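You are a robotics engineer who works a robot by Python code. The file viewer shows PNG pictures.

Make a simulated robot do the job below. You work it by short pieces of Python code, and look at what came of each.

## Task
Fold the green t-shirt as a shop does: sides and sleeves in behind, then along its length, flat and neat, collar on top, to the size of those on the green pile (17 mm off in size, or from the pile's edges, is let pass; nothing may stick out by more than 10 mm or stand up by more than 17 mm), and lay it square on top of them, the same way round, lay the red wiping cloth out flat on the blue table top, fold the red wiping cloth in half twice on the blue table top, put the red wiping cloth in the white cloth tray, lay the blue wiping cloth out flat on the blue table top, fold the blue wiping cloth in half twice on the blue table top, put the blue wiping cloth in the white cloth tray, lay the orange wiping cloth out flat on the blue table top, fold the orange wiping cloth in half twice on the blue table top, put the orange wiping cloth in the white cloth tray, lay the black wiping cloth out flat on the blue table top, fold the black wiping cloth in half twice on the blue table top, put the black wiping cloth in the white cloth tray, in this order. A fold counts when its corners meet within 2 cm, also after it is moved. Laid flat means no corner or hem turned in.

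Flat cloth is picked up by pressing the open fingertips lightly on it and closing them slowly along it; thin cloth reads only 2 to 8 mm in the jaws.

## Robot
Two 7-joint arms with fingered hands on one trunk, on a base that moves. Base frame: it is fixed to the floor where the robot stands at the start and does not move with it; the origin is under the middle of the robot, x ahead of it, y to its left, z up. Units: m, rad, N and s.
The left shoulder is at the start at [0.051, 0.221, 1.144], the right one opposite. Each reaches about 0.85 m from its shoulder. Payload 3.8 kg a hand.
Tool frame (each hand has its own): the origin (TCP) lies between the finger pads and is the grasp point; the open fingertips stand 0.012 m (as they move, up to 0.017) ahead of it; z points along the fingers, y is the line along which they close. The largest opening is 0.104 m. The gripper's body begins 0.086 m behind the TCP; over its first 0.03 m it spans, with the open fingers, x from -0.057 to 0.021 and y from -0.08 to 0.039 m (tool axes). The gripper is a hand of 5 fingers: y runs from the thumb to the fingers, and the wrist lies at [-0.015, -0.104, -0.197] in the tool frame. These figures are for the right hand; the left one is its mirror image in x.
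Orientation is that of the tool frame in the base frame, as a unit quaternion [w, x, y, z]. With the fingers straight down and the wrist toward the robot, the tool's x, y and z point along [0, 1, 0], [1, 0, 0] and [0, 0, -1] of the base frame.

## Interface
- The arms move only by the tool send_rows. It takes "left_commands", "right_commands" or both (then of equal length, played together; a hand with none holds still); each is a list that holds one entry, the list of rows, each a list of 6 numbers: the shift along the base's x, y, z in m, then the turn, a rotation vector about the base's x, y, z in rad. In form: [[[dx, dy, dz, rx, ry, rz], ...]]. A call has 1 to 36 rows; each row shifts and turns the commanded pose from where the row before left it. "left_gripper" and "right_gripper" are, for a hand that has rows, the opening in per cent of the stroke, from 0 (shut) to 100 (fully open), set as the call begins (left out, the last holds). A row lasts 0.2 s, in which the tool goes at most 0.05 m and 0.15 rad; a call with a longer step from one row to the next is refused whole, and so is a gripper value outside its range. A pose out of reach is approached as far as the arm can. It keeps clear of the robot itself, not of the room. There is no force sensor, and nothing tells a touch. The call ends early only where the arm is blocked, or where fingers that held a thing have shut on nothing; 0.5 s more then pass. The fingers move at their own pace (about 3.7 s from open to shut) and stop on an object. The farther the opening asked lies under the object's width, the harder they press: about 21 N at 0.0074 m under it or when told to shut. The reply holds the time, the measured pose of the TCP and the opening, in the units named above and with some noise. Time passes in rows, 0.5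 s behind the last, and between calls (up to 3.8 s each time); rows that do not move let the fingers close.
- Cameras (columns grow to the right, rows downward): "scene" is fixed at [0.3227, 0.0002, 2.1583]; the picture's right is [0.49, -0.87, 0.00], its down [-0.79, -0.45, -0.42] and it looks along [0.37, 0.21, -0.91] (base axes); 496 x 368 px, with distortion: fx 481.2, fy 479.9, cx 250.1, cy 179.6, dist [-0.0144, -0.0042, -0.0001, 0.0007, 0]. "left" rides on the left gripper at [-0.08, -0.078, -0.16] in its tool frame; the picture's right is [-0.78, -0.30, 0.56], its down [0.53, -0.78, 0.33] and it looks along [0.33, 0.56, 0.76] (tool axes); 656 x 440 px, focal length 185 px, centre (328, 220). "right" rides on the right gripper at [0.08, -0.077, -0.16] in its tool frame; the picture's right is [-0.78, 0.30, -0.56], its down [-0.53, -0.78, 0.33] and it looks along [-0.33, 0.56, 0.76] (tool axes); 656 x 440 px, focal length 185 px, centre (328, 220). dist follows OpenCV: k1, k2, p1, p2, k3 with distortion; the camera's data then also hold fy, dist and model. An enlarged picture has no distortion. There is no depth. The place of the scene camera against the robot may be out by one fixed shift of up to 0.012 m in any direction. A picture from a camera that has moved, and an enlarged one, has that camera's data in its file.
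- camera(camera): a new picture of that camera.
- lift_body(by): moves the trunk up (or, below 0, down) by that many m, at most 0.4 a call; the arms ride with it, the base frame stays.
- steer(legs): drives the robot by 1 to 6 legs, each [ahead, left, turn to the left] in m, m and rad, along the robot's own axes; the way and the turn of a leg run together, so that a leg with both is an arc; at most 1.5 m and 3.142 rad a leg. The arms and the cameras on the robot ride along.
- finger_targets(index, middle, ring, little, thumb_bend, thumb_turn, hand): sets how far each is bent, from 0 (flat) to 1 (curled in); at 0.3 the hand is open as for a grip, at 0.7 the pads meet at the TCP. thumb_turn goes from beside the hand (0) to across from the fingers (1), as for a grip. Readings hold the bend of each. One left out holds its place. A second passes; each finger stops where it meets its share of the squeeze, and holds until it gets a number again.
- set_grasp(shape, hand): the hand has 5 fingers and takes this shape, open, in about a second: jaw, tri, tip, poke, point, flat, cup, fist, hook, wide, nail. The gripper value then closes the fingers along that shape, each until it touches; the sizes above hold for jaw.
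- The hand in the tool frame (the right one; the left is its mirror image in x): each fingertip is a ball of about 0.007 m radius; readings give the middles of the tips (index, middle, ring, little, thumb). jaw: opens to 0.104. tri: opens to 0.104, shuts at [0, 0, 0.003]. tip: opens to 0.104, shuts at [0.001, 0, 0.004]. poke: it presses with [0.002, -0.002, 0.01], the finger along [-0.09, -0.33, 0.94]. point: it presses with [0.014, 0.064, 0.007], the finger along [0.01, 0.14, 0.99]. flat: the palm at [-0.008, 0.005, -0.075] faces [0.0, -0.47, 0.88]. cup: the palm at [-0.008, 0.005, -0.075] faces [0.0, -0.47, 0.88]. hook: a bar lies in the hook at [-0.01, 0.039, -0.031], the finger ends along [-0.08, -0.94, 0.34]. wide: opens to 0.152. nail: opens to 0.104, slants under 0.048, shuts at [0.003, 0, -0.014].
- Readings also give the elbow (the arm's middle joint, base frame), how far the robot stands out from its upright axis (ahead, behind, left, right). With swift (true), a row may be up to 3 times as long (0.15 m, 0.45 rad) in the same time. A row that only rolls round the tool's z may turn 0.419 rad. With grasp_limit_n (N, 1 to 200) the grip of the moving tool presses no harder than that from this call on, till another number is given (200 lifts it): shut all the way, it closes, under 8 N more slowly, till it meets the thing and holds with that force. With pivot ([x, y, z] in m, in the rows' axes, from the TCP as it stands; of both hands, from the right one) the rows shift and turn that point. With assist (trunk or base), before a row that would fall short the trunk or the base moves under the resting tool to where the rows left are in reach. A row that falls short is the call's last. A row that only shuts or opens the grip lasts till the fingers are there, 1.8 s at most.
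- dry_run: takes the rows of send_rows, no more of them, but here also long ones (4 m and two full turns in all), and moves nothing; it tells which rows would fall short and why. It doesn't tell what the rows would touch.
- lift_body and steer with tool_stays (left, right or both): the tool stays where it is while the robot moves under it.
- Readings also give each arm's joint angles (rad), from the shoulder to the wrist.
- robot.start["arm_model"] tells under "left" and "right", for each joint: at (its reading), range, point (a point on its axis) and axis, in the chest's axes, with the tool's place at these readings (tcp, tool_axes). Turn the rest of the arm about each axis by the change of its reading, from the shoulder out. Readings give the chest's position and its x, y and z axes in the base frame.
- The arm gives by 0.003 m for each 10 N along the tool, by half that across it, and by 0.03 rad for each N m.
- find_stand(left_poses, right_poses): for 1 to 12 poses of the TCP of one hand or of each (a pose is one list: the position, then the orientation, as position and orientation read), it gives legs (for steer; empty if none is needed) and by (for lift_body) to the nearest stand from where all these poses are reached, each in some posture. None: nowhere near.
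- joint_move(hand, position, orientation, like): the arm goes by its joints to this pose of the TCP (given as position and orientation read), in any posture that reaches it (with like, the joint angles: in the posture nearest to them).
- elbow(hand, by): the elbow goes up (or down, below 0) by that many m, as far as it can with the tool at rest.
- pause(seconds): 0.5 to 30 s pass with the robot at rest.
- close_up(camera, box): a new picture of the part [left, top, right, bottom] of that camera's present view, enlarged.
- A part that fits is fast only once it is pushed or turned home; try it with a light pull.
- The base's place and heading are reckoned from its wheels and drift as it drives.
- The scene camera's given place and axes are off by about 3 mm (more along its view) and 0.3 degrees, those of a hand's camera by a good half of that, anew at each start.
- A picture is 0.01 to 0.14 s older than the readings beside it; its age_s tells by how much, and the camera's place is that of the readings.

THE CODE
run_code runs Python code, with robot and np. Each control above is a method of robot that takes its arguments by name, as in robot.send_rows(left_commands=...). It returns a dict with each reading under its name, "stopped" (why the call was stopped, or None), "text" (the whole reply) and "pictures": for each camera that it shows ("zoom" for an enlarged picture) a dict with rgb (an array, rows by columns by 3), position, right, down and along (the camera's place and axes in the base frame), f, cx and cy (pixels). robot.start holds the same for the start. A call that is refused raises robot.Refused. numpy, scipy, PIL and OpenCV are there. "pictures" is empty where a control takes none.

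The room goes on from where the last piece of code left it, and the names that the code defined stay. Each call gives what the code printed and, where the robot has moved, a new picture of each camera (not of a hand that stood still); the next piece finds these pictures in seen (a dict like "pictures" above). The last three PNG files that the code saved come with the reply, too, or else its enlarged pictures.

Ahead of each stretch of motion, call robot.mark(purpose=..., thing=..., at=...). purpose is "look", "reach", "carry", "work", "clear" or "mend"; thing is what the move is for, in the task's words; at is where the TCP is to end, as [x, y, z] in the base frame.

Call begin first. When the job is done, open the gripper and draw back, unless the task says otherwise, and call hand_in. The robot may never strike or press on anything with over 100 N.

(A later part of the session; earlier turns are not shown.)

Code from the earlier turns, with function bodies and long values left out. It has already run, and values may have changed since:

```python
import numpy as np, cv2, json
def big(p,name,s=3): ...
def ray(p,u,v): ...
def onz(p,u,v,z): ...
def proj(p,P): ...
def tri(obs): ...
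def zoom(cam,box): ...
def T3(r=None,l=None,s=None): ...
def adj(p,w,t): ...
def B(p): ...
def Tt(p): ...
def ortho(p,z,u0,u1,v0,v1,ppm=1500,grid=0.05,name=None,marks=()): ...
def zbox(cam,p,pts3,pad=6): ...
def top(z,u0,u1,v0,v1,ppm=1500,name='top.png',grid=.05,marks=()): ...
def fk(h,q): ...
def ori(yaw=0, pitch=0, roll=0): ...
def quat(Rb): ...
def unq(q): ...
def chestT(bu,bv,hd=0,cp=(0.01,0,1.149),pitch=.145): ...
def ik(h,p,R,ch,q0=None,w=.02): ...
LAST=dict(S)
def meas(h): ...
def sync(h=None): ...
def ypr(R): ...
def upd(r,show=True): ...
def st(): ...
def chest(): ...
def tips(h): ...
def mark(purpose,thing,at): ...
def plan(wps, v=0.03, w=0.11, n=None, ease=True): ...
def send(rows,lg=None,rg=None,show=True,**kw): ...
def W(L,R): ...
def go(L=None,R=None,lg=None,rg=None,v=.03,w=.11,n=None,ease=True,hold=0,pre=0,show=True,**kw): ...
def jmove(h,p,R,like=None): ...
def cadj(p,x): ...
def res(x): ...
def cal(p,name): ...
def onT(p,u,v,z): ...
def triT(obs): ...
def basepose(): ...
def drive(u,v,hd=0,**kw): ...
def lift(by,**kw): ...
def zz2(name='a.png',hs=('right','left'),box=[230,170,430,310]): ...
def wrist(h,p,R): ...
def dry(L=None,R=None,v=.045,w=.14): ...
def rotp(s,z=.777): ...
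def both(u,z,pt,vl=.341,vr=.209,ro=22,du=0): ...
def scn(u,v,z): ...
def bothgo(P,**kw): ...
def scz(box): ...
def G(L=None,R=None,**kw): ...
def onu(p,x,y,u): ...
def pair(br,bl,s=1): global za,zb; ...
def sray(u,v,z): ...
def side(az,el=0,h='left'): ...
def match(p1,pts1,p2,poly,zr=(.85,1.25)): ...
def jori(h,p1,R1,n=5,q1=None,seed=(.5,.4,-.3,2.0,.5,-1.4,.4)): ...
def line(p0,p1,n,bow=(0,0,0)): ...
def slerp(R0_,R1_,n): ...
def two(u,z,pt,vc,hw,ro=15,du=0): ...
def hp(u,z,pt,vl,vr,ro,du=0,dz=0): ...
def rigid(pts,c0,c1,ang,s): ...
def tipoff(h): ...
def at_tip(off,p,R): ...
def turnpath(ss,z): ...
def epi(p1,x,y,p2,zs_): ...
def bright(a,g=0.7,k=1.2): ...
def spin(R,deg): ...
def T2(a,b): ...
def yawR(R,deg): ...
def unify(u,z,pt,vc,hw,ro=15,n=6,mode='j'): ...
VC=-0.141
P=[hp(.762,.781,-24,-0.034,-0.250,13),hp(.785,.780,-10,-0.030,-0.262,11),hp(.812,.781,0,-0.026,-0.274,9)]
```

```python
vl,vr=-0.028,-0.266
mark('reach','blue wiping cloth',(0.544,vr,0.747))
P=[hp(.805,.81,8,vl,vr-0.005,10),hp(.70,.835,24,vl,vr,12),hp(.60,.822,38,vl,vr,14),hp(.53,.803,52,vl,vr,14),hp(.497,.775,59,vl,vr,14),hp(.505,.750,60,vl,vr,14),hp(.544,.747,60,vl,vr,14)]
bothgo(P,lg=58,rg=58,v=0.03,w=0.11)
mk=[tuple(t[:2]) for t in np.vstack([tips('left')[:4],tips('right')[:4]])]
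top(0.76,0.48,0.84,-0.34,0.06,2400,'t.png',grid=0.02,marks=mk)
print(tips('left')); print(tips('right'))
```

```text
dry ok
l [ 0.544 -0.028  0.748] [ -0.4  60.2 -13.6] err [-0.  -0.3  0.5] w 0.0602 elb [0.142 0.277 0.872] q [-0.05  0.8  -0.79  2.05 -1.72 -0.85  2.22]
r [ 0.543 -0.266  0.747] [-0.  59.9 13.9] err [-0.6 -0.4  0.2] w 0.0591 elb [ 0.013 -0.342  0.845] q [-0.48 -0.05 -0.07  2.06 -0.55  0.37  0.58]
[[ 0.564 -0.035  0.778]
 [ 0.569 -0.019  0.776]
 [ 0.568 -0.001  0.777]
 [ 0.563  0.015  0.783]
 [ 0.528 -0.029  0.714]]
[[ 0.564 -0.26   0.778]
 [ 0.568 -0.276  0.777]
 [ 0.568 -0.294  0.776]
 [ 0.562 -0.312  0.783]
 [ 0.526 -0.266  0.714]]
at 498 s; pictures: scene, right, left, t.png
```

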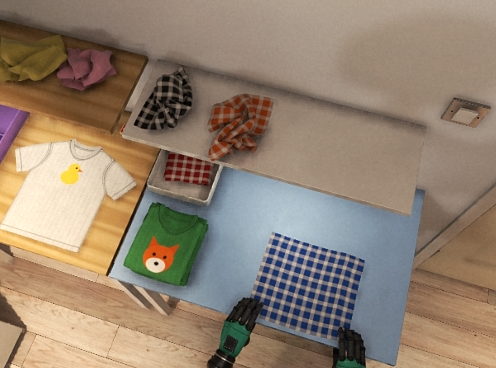

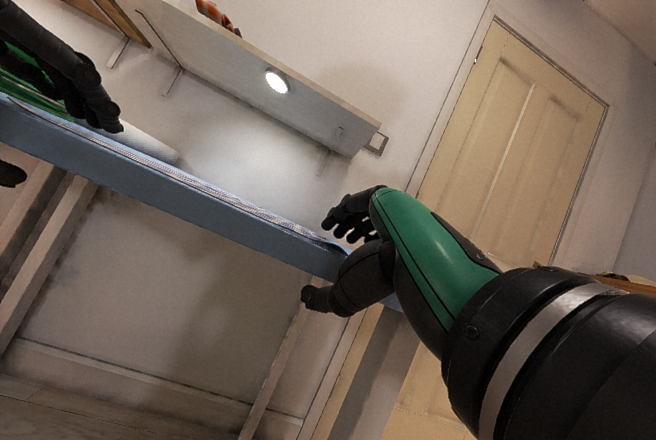

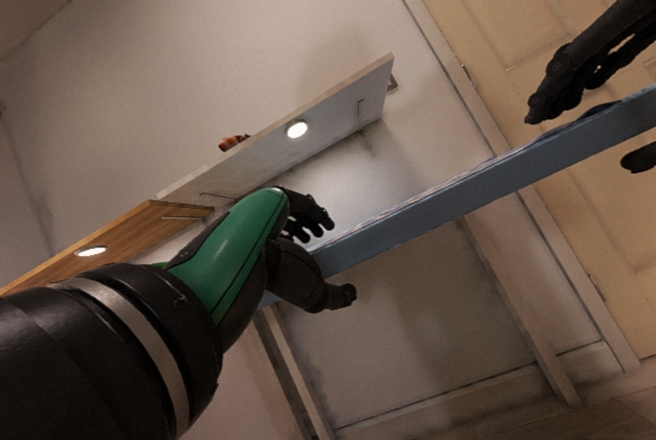

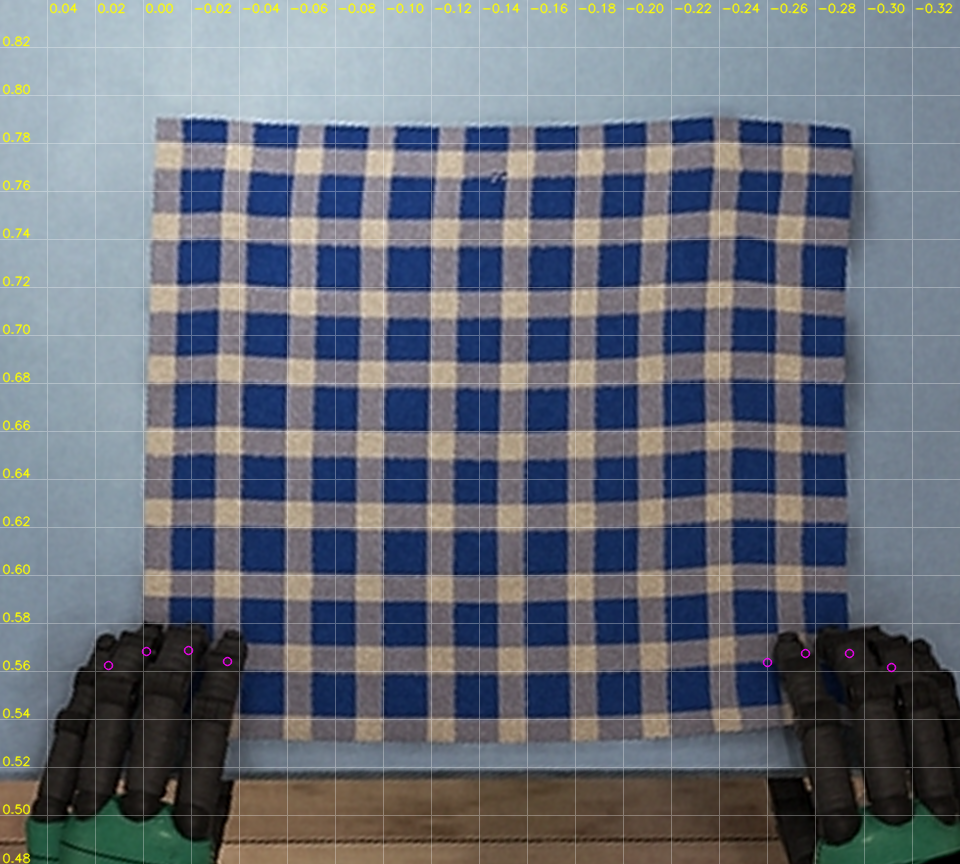

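```python
vl,vr=-0.028,-0.262
mark('work','blue wiping cloth',(0.502,vr,0.734))
bothgo([hp(.544,.734,60,vl,vr,14)],n=3,show=False)
print(tips('left')[:3,2],tips('right')[:3,2])
bothgo([hp(.502,.734,60,vl+0.001,vr-0.002,14)],n=6)
top(0.76,0.46,0.80,-0.34,0.06,2400,'t.png',grid=0.02)
pair([250,190,400,330],[256,190,406,330])
```

```text
dry ok
[0.767 0.767 0.766] [0.765 0.764 0.764]
dry ok
l [ 0.502 -0.027  0.737] [ -0.4  60.5 -13.5] err [-0.1  0.4  2.7] w 0.0613 elb [0.126 0.285 0.882] q [-0.13  0.83 -0.84  2.06 -1.82 -0.95  2.26]
r [ 0.501 -0.264  0.735] [-0.  60.1 13.9] err [-0.7 -0.   0.6] w 0.0602 elb [-0.016 -0.351  0.866] q [-0.6  -0.02 -0.09  2.07 -0.36  0.46  0.39]
at 502 s; pictures: scene, right, left, t.png, a.png
```

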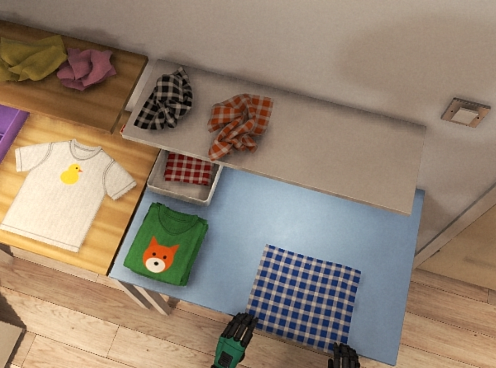

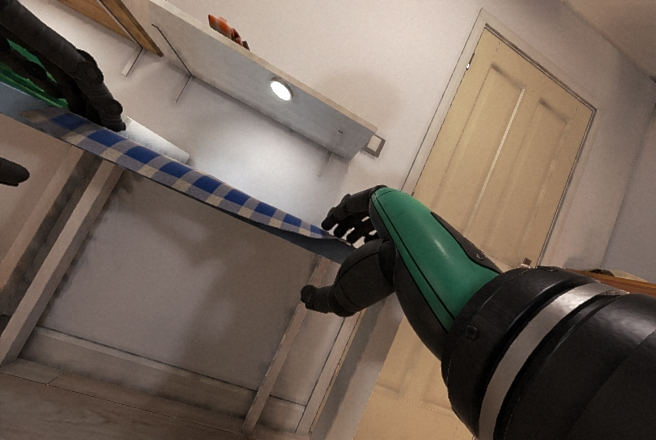

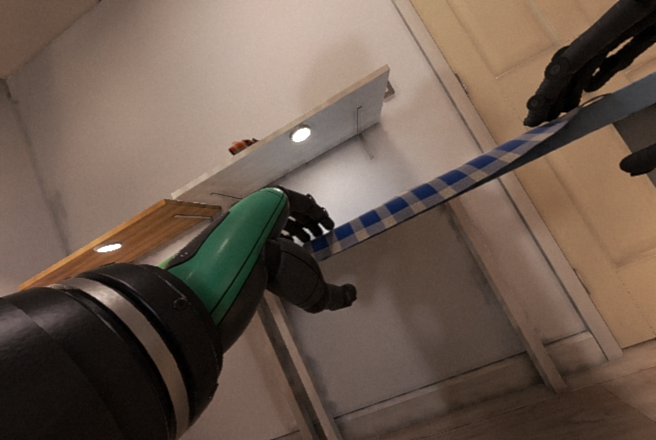

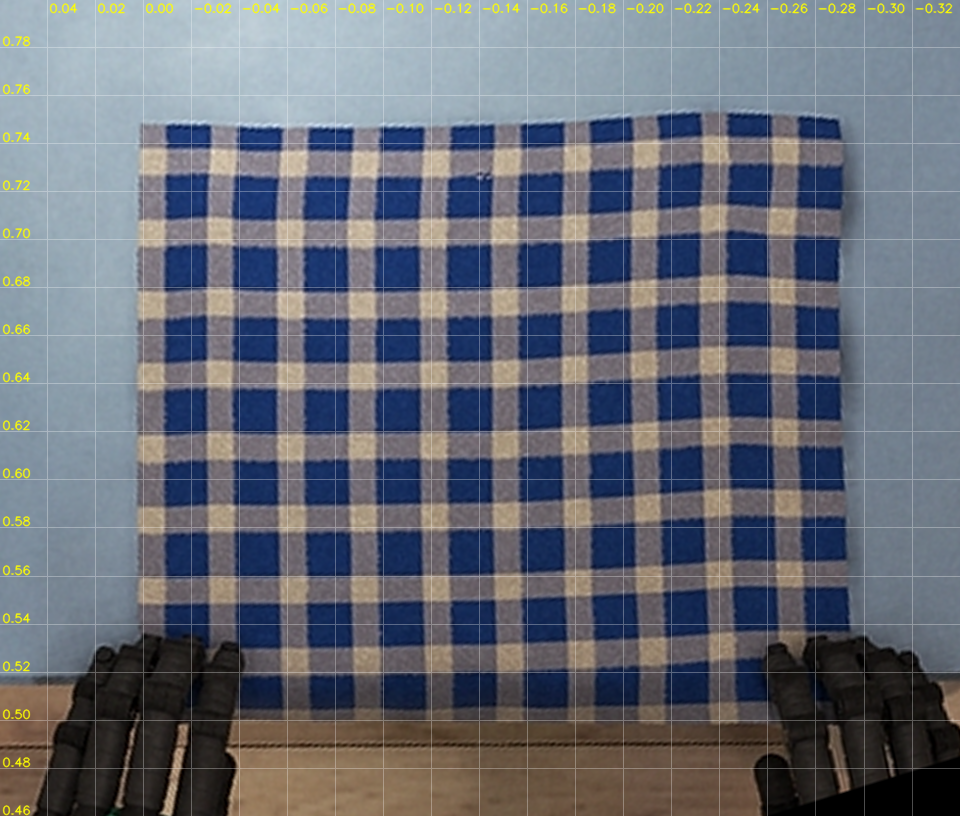

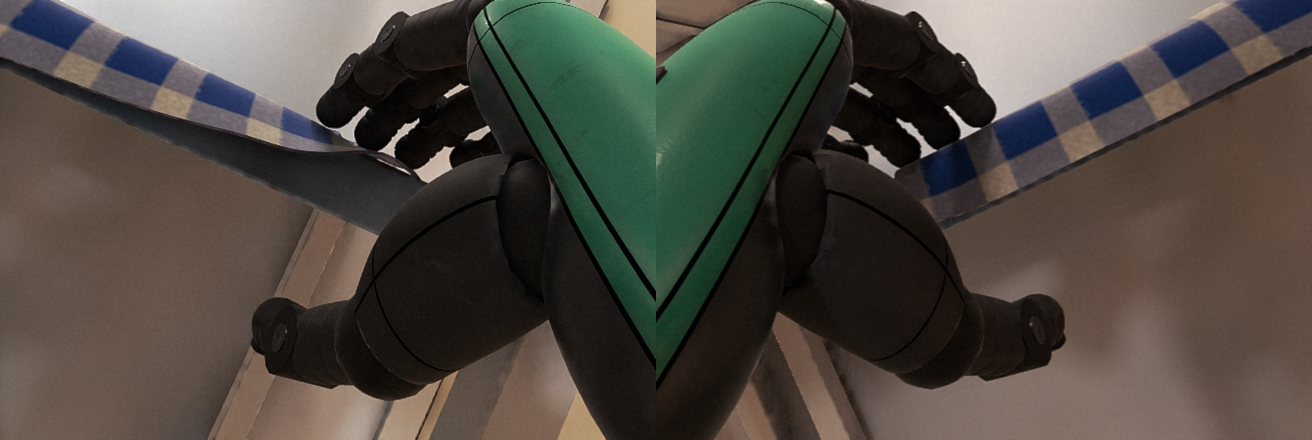

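```python
vl,vr=-0.027,-0.263
mark('reach','blue wiping cloth',(0.509,vr,0.769))
bothgo([hp(.503,.742,60,vl,vr,14),hp(.524,.743,60,vl,vr,14)],n=5,show=False)
go(*[[x] for x in hp(.509,.769,60,vl,vr,14)],lg=0,rg=0,n=11,ease=False,hold=2)
top(0.76,0.46,0.80,-0.34,0.06,2400,'t.png',grid=0.02)
pair([270,200,400,310],[256,200,386,310]); print(LAST['left_bend'],LAST['right_bend'])
```

```text
dry ok
l [ 0.509 -0.026  0.771] [ -0.6  60.1 -13.5] err [0.4 0.5 1.6] w 0.0 elb [0.126 0.294 0.891] q [-0.15  0.87 -0.79  2.19 -1.72 -0.91  2.16]
r [ 0.51  -0.263  0.769] [ 0. 60. 14.] err [0.6 0.2 0.3] w 0.0 elb [-0.018 -0.359  0.869] q [-0.61  0.01 -0.12  2.18 -0.36  0.35  0.4 ]
[0.68, 0.7, 0.71, 0.72, 0.7, 1.0] [0.68, 0.71, 0.72, 0.72, 0.7, 1.0]
at 506 s; pictures: scene, right, left, t.png, a.png
```

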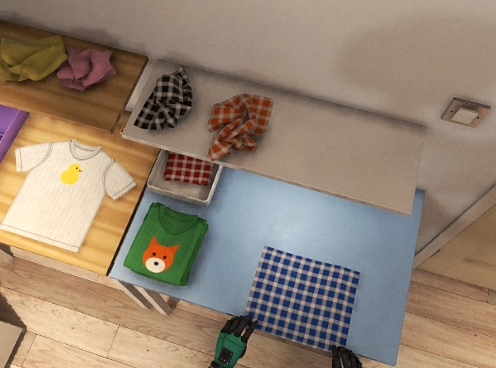

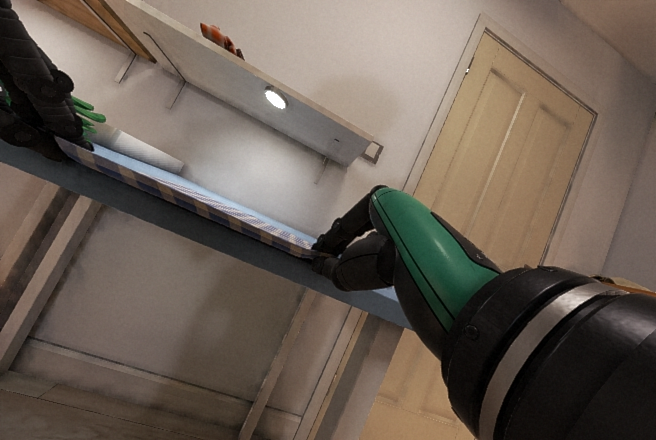

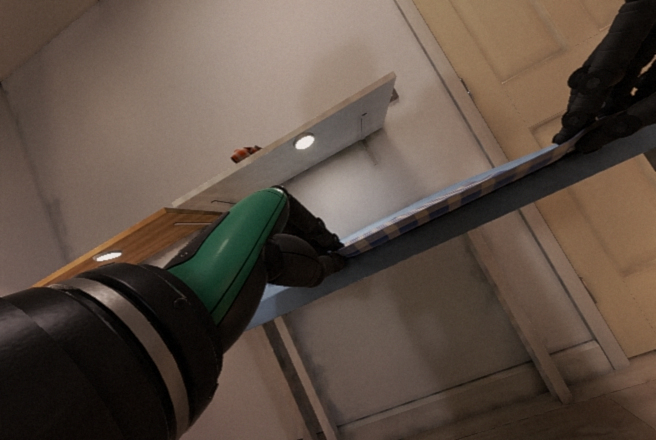

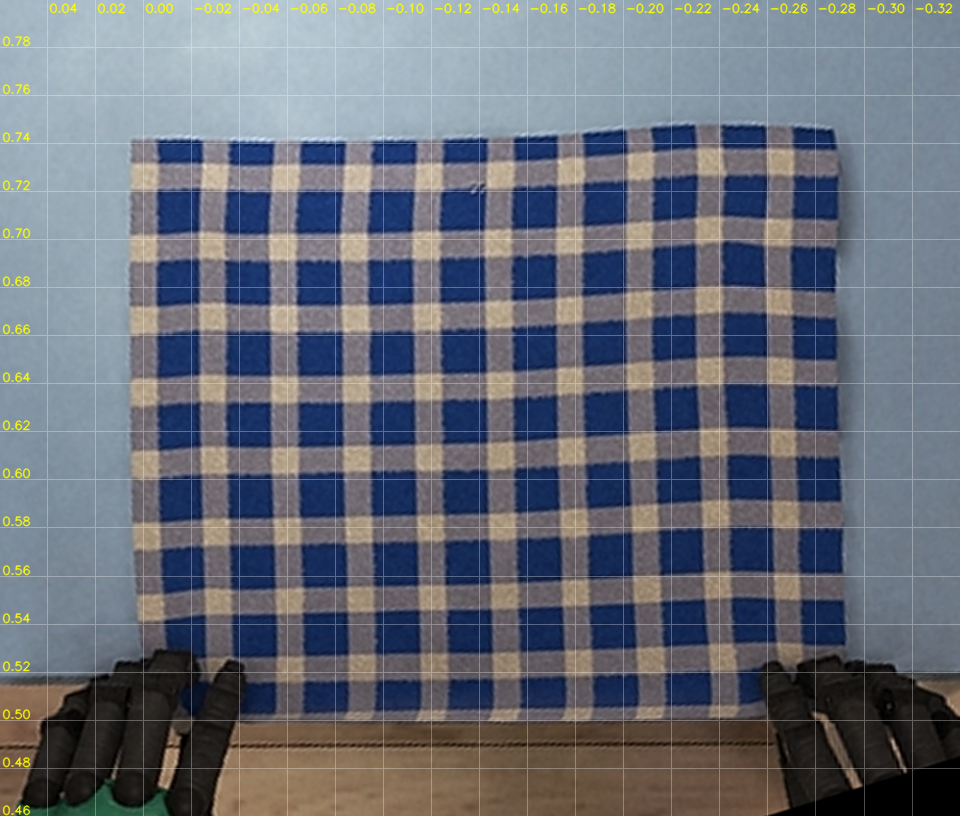

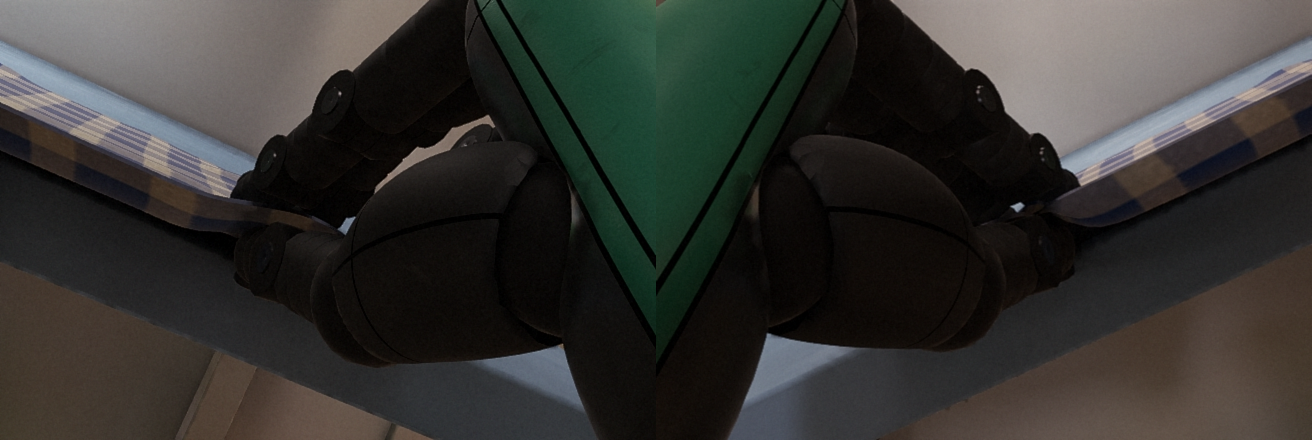

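```python
def hp2(u,z,pt,vl,vr,ro,dl=0,dr=0):
    (a,Ra),(b,Rb_)=hp(u,z,pt,vl,vr,ro)
    return (np.array(a)+[dl,0,0],Ra),(np.array(b)+[dr,0,0],Rb_)
mark('work','blue wiping cloth',(0.712,-0.258,0.781))
A=[(.52,.79,55),(.55,.818,42),(.595,.842,20),(.645,.835,-2),(.685,.805,-18),(.700,.790,-24)]
P=[hp2(u,z,pt,vl+0.005*s,vr+0.005*s,14,-0.004*s,0.004*s) for (u,z,pt),s in zip(A,[.1,.3,.6,.8,1,1])]
bothgo(P,v=0.02,w=0.09)
top(0.76,0.56,0.80,-0.34,0.06,2400,'t.png',grid=0.02)
pair([200,190,400,340],[256,190,456,340])
```

```text
dry ok
l [ 0.696 -0.022  0.791] [  0.1 -23.8 -13.7] err [0.1 0.  0.6] w 0.0 elb [0.396 0.194 0.927] q [ 1.06  0.46 -0.7   1.43  0.87 -1.56  0.7 ]
r [ 0.705 -0.258  0.79 ] [ -0.1 -23.8  13.8] err [ 0.9 -0.1  0.1] w 0.0 elb [ 0.388 -0.41   0.894] q [ 0.94  0.21 -0.37  1.37  0.54 -1.7   0.49]
at 511 s; pictures: scene, right, left, t.png, a.png
```

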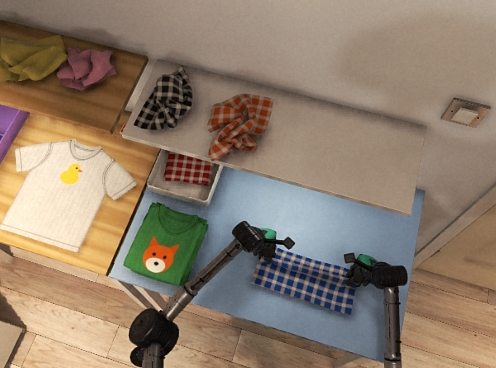

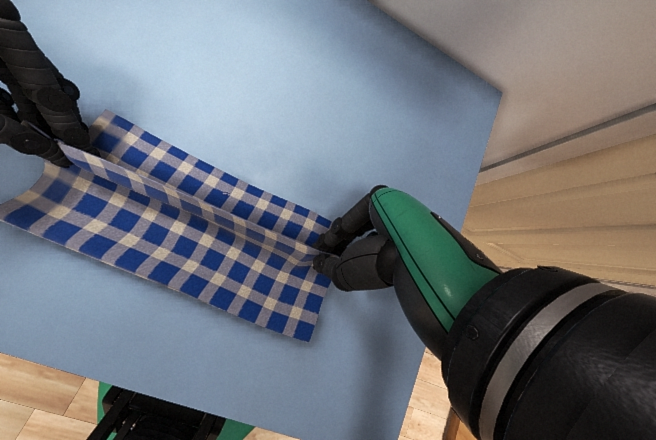

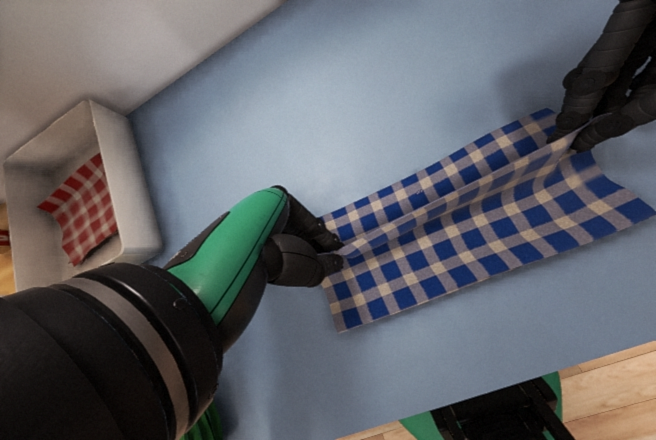

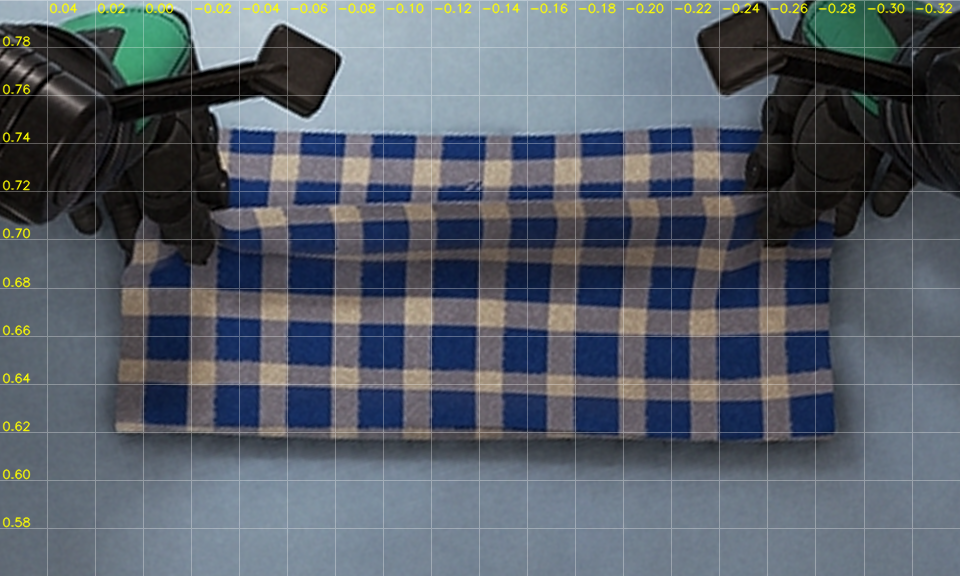

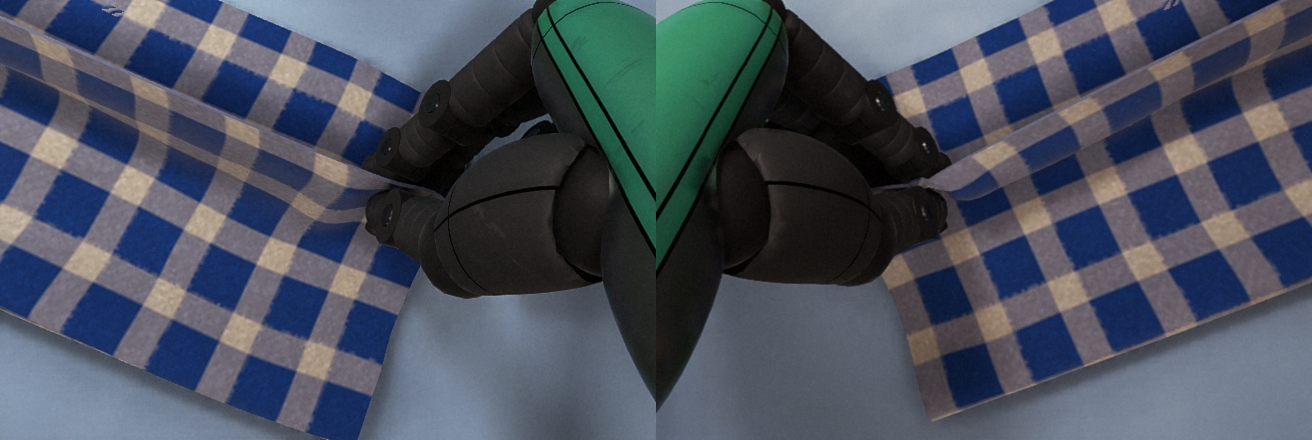

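```python
vl,vr=-0.026,-0.261
bothgo([hp2(.716,.781,-27,vl,vr,14,-0.009,0.009)],n=5)
top(0.764,0.58,0.80,-0.32,0.04,2700,'t.png',grid=0.02)
```

```text
dry ok
l [ 0.707 -0.025  0.782] [ -0.2 -26.7 -14.1] err [0.4 0.5 0.7] w 0.0 elb [0.408 0.178 0.933] q [ 1.1   0.4  -0.71  1.29  0.88 -1.56  0.65]
r [ 0.725 -0.261  0.781] [ -0.  -26.8  13.8] err [ 0.4 -0.1  0.1] w 0.0 elb [ 0.408 -0.408  0.917] q [ 1.05  0.21 -0.43  1.17  0.6  -1.65  0.47]
at 513 s; pictures: scene, right, left, t.png
```

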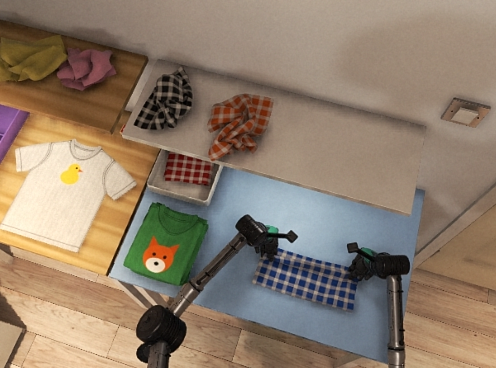

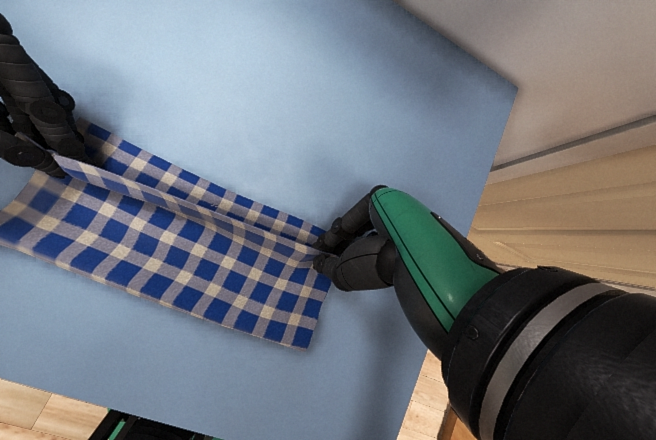

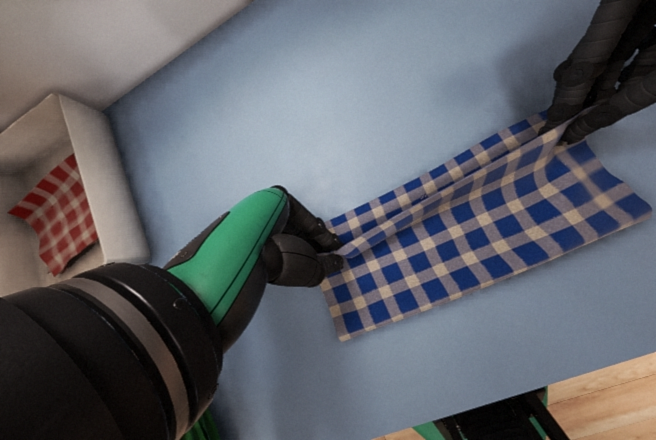

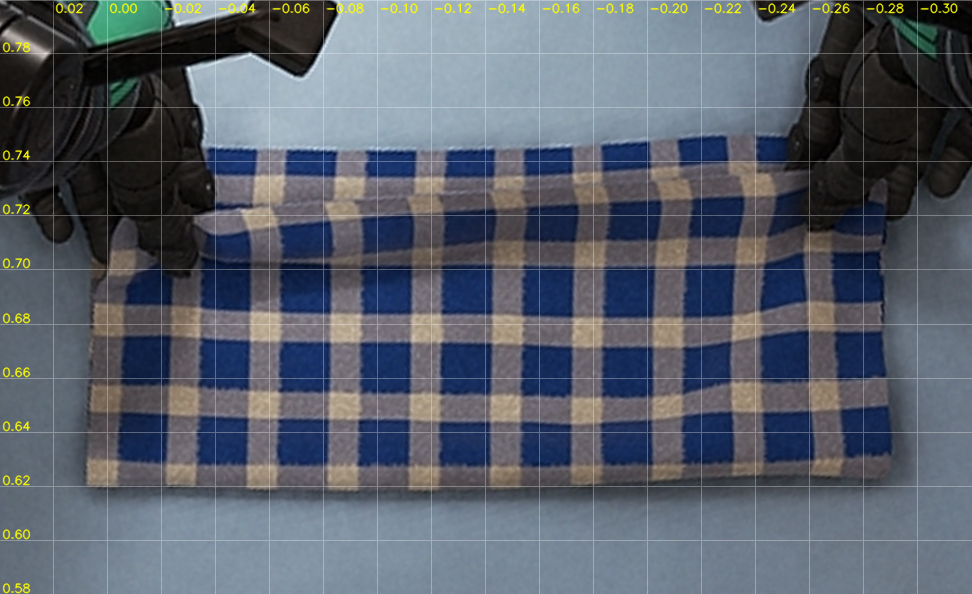

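```python
mark('clear','blue wiping cloth',(0.775,vr,0.784))
P=[hp2(.724,.782,-23,vl,vr,13,-0.009,0.009),hp2(.745,.782,-10,vl,vr,11,-0.006,0.006),hp2(.770,.784,0,vl,vr,9,-0.003,0.003)]
bothgo(P,lg=26,rg=26,pre=3,v=0.010,w=0.06)
top(0.764,0.58,0.80,-0.32,0.04,2700,'t.png',grid=0.02)
pair([230,200,400,340],[250,200,420,340])
```

```text
dry ok
l [ 0.768 -0.025  0.785] [-0.  -0.1 -8.9] err [0.6 0.8 1.1] w 0.0255 elb [0.389 0.193 0.918] q [ 1.02  0.46 -0.77  1.46  0.56 -1.21  0.7 ]
r [ 0.773 -0.261  0.784] [0.1 0.1 8.8] err [ 0.3 -0.4  0.5] w 0.0269 elb [ 0.376 -0.427  0.886] q [ 0.9   0.28 -0.48  1.43  0.39 -1.28  0.48]
at 516 s; pictures: scene, right, left, t.png, a.png
```

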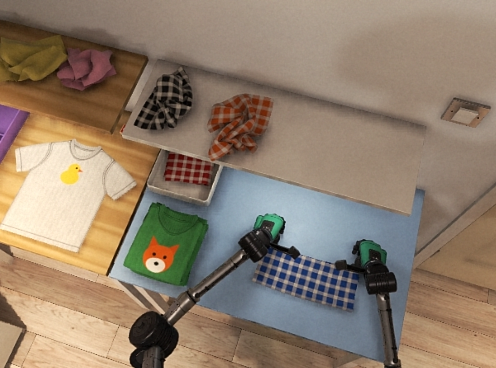

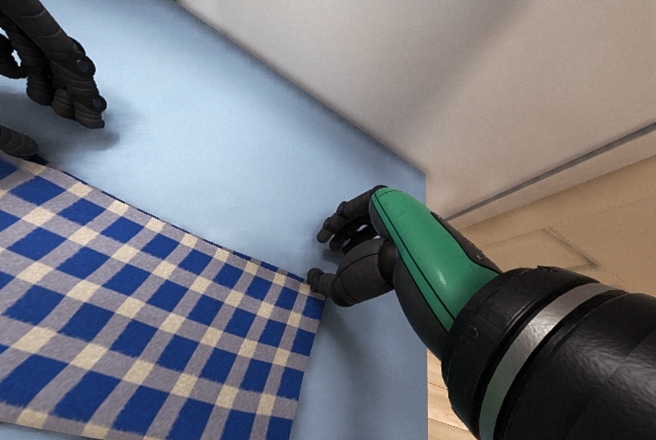

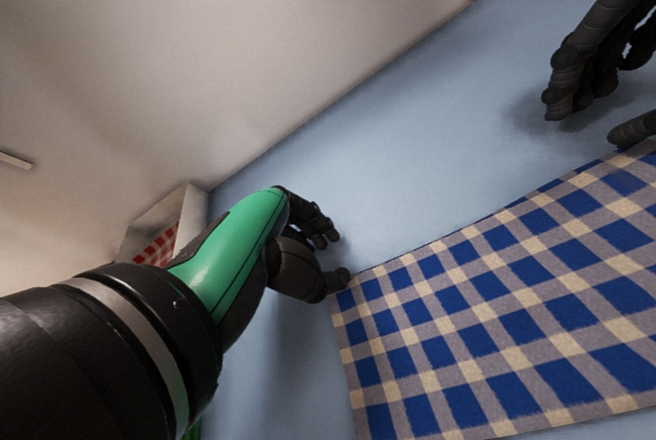

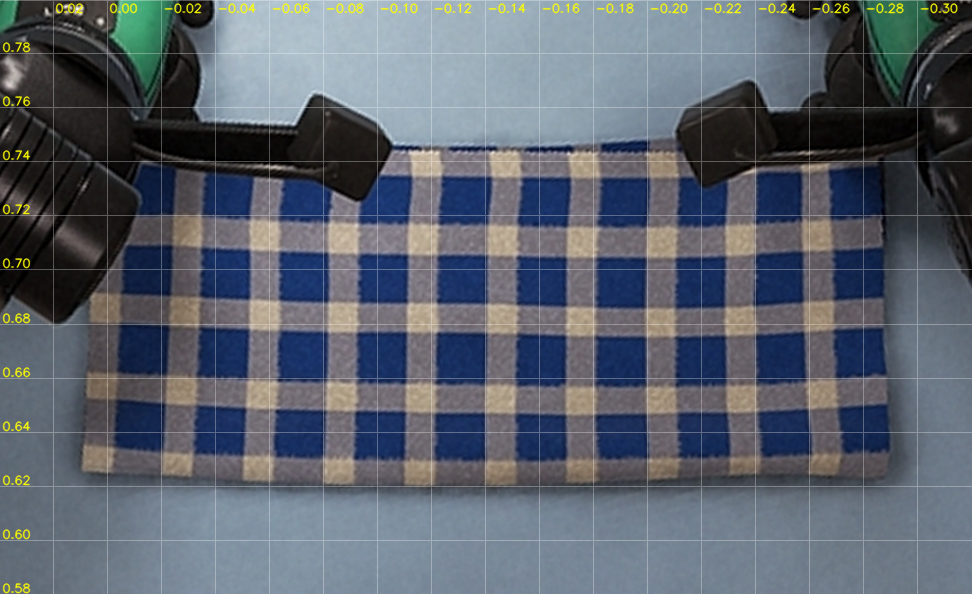

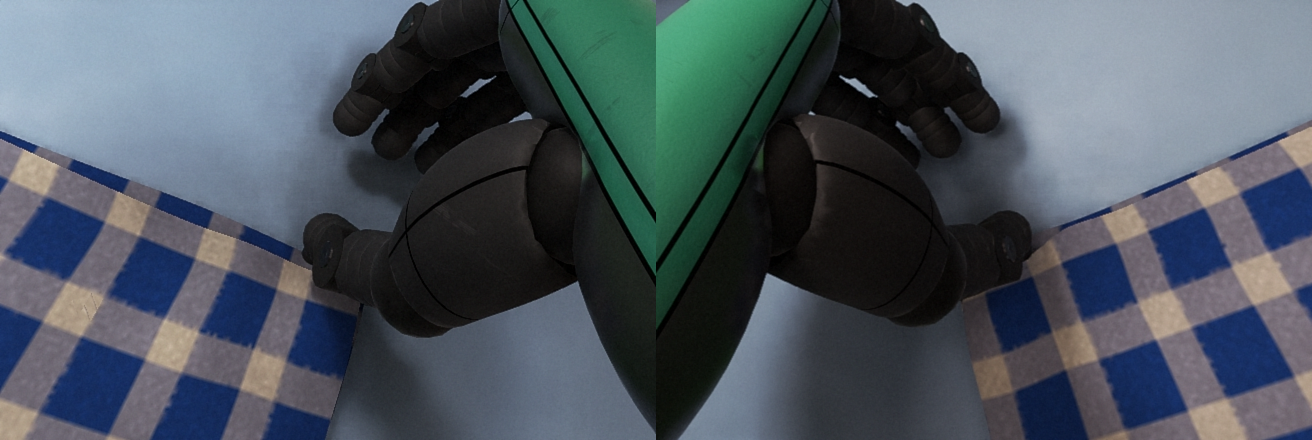

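```python
mark('reach','blue wiping cloth',(0.684,-0.141,0.768))
Lp=[((0.765,-0.03,0.81),ori(-8,2,-7)),((0.72,-0.085,0.825),ori(-50,2,-3)),((0.686,-0.138,0.80),ori(-82,1,0)),((0.684,-0.141,0.785),ori(-84,0.5,0))]
Rp=[((0.77,-0.27,0.81),ori(0,6,9)),((0.70,-0.32,0.835),ori(0,24,14)),((0.62,-0.35,0.835),ori(0,38,20)),((0.58,-0.35,0.825),ori(0,45,22))]
if dry(Lp,Rp): go(L=Lp,R=Rp,lg=88,rg=58,n=15,show=False)
top(0.764,0.58,0.80,-0.32,0.04,2700,'a.png',grid=0.02)
c0=np.array([0.684,-0.141]); c1=np.array([0.641,-0.139])
def turnpath(ss,z,y0=-84,ang=94,p=(0.684,-0.141)):
    return [((*rigid([p],c0,c1,ang,s)[0],z),ori(y0+ang*s,0.5)) for s in ss]
go(L=turnpath([0],0.768),n=4,show=False); print(tips('left')); st()
print(dry(turnpath(np.linspace(0.1,1,10),0.768),None))
mark('work','blue wiping cloth',(0.641,-0.139,0.768))
go(L=turnpath([0.1,0.2,0.3],0.768),n=6)
top(0.762,0.48,0.85,-0.33,0.07,2000,'t.png')
```

```text
dry ok
[[ 0.683 -0.194  0.768]
 [ 0.701 -0.191  0.768]
 [ 0.718 -0.19   0.771]
 [ 0.732 -0.185  0.787]
 [ 0.678 -0.087  0.767]]
l [ 0.685 -0.141  0.771] [-84.    0.7   0. ] err [0.7 0.1 2.8] w 0.0916 elb [0.417 0.15  0.934] q [ 1.14  0.31 -0.89  1.25  1.32 -1.28 -0.84]
r [ 0.579 -0.35   0.825] [ 0.2 45.1 22. ] err [-0.6 -0.2  0.3] w 0.0596 elb [ 0.065 -0.533  0.88 ] q [-0.4   0.63  0.1   2.31  0.37 -0.16  0.47]
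dry ok
True
l [ 0.671 -0.141  0.77 ] [-56.2   0.6   0.1] err [ 0.3 -0.4  2.5] w 0.0913 elb [0.391 0.179 0.911] q [ 1.02  0.42 -0.9   1.57  0.96 -1.15 -0.16]
r [ 0.58  -0.35   0.825] [ 0.2 45.1 22. ] err [-0.4 -0.2  0.1] w 0.0596 elb [ 0.065 -0.533  0.88 ] q [-0.4   0.63  0.1   2.31  0.37 -0.16  0.47]
at 523 s; pictures: scene, right, left, a.png, t.png
```

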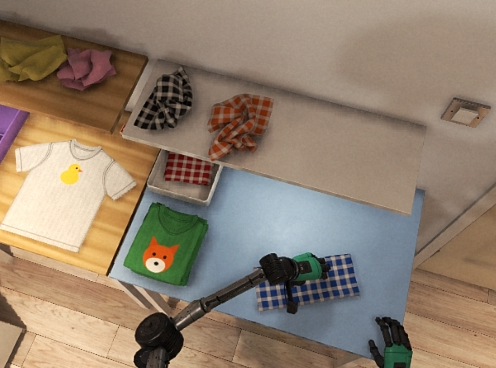

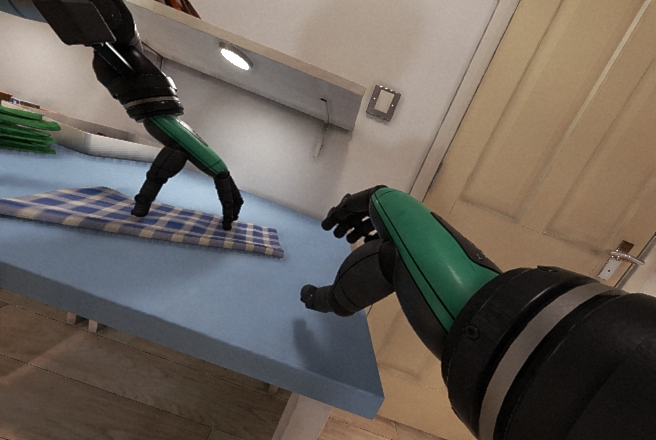

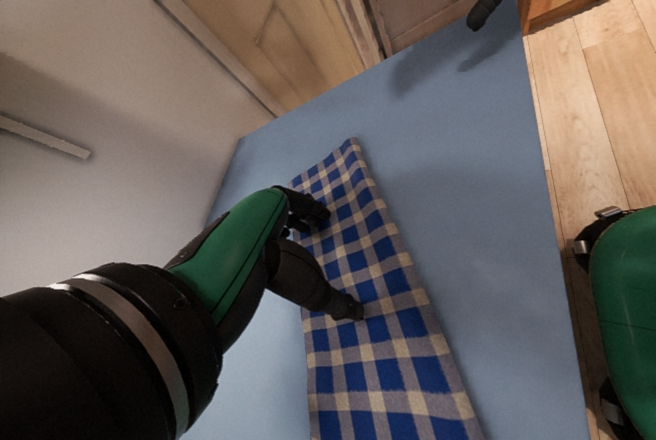

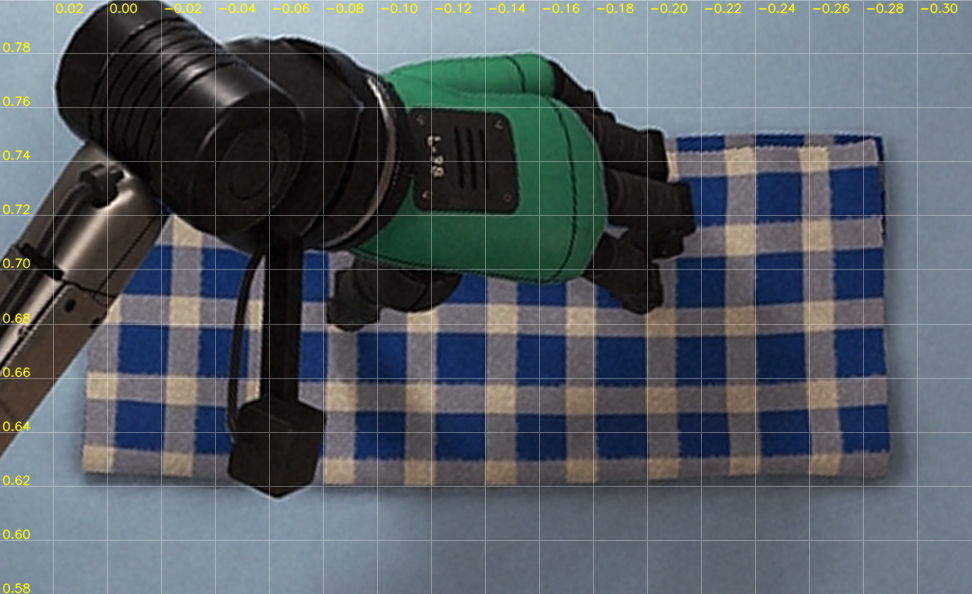

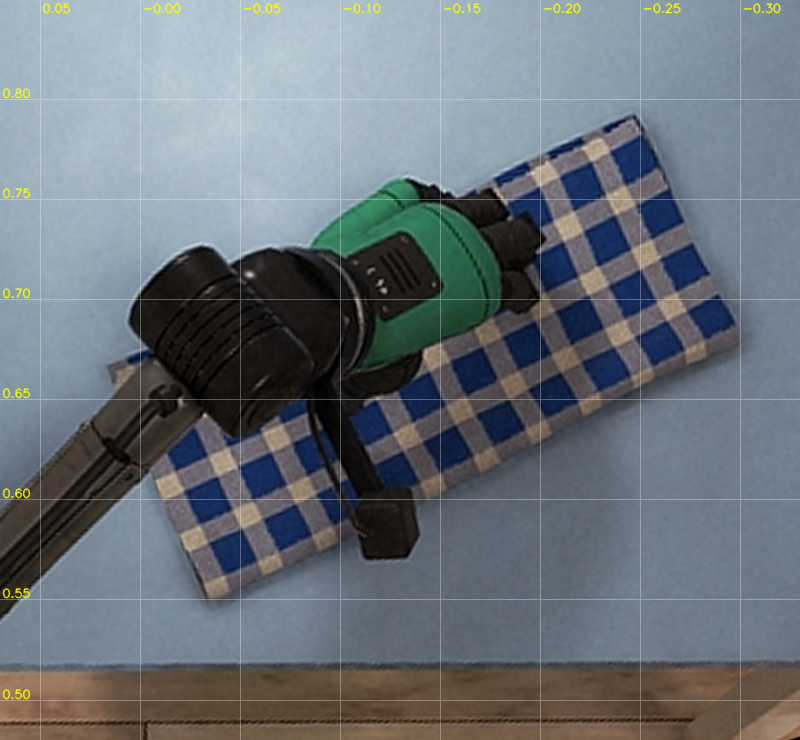

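```python
Lp=[((0.670,-0.140,0.7683),ori(-40,0.5)),((0.668,-0.140,0.7683),ori(-20,0.5)),((0.660,-0.139,0.7683),ori(0,0.5)),((0.648,-0.139,0.7683),ori(11,0.5)),((0.640,-0.139,0.7683),ori(13,0.5))]
G(L=Lp,w=0.10)
top(0.762,0.46,0.83,-0.28,0.0,2400,'t.png',grid=0.02)
```

```text
dry ok
l [ 0.64  -0.138  0.771] [12.9  0.6 -0.1] err [0.5 0.7 3.2] w 0.0885 elb [0.37  0.123 0.872] q [ 0.88  0.22 -0.96  1.76  0.07 -1.7   1.15]
r [ 0.579 -0.35   0.825] [ 0.2 45.1 22. ] err [-0.6 -0.3  0.2] w 0.0596 elb [ 0.065 -0.533  0.88 ] q [-0.4   0.63  0.1   2.31  0.37 -0.16  0.47]
at 526 s; pictures: scene, left, t.png
```

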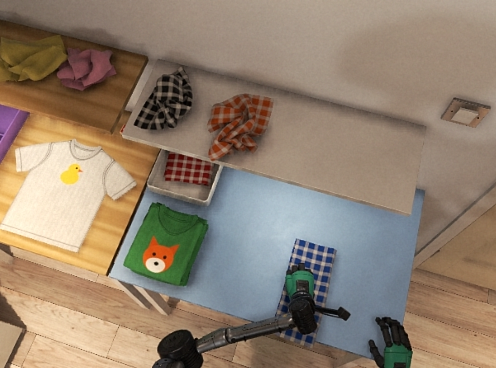

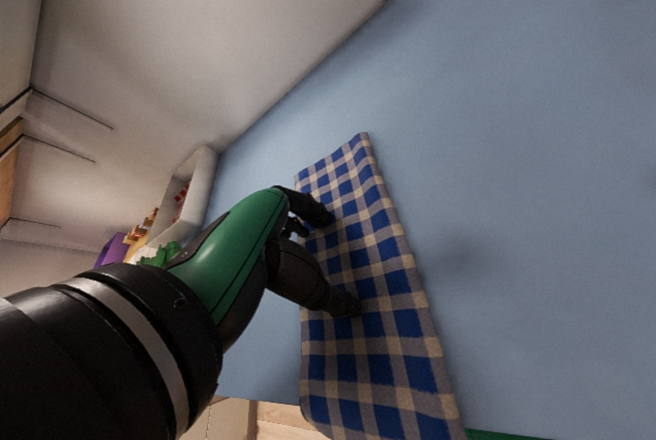

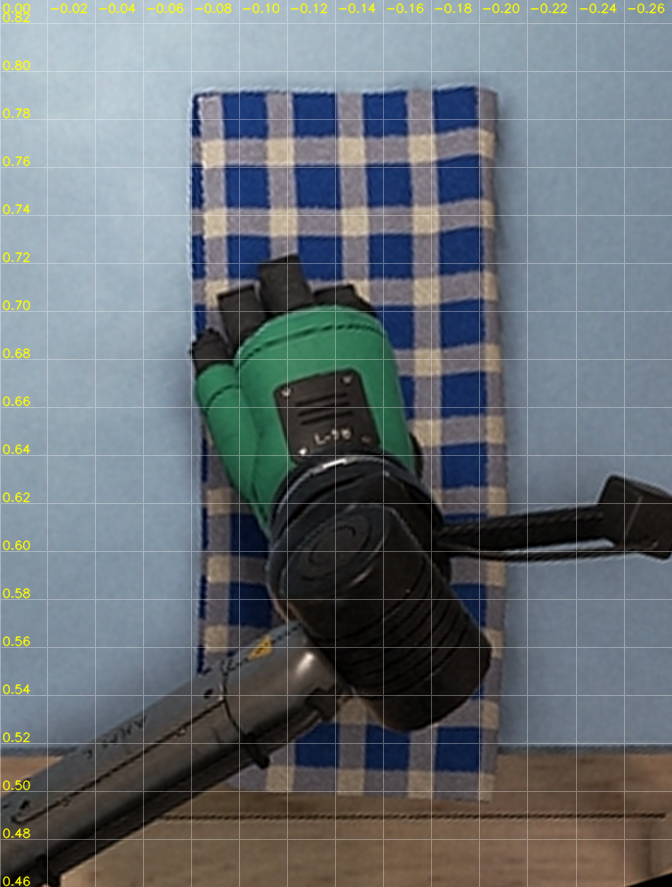

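```python
vl,vr=-0.107,-0.177
mark('reach','blue wiping cloth',(0.521,vr,0.746))
G(L=[((0.636,-0.139,0.7683),ori(13,0.5)),((0.636,-0.137,0.785),ori(12,3,-2)),((0.62,-0.125,0.825),ori(8,20,-12))],v=0.02,show=False)
Lp=[((0.57,-0.11,0.83),ori(3,38,-22)),((0.52,vl,0.812),ori(0,52,-26)),((0.487,vl,0.780),ori(0,61,-26)),((0.492,vl,0.750),ori(0,63,-26)),((0.521,vl,0.746),ori(0,63,-26))]
Rp=[((0.55,-0.28,0.825),ori(0,48,24)),((0.515,-0.21,0.812),ori(0,54,26)),((0.487,vr,0.780),ori(0,61,26)),((0.492,vr,0.750),ori(0,63,26)),((0.521,vr,0.746),ori(0,63,26))]
print(dry(Lp,Rp))
```

```text
dry ok
dry ok
True
at 527 s; pictures: scene, left
```

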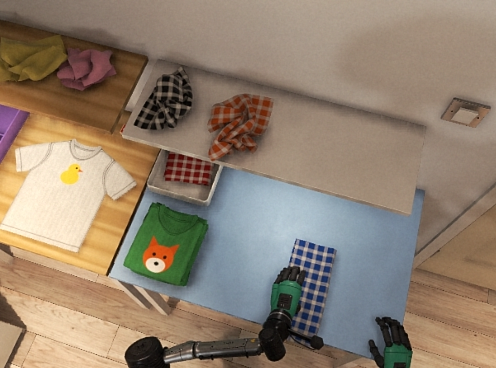

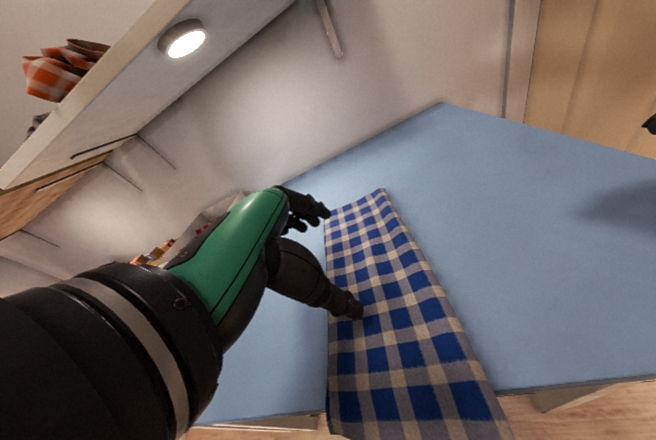

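```python
go(L=Lp,R=Rp,lg=58,rg=58,v=0.025,w=0.10)
mk=[tuple(t[:2]) for t in np.vstack([tips('left')[:4],tips('right')[:4]])]
top(0.77,0.46,0.82,-0.28,0.0,2400,'t.png',grid=0.02,marks=mk)
pair([200,170,400,330],[256,170,456,330])
```

```text
l [ 0.522 -0.106  0.747] [  0.2  62.8 -26.2] err [0.9 0.7 0.5] w 0.0602 elb [0.208 0.272 0.866] q [ 0.3   0.79 -1.24  1.96 -1.74 -1.    2.35]
r [ 0.521 -0.177  0.746] [-0.2 63.2 26.1] err [-0. -0.  0.] w 0.0596 elb [ 0.034 -0.398  0.835] q [-0.4   0.17 -0.35  1.96 -0.01  0.45  0.14]
at 531 s; pictures: scene, right, left, t.png, a.png
```

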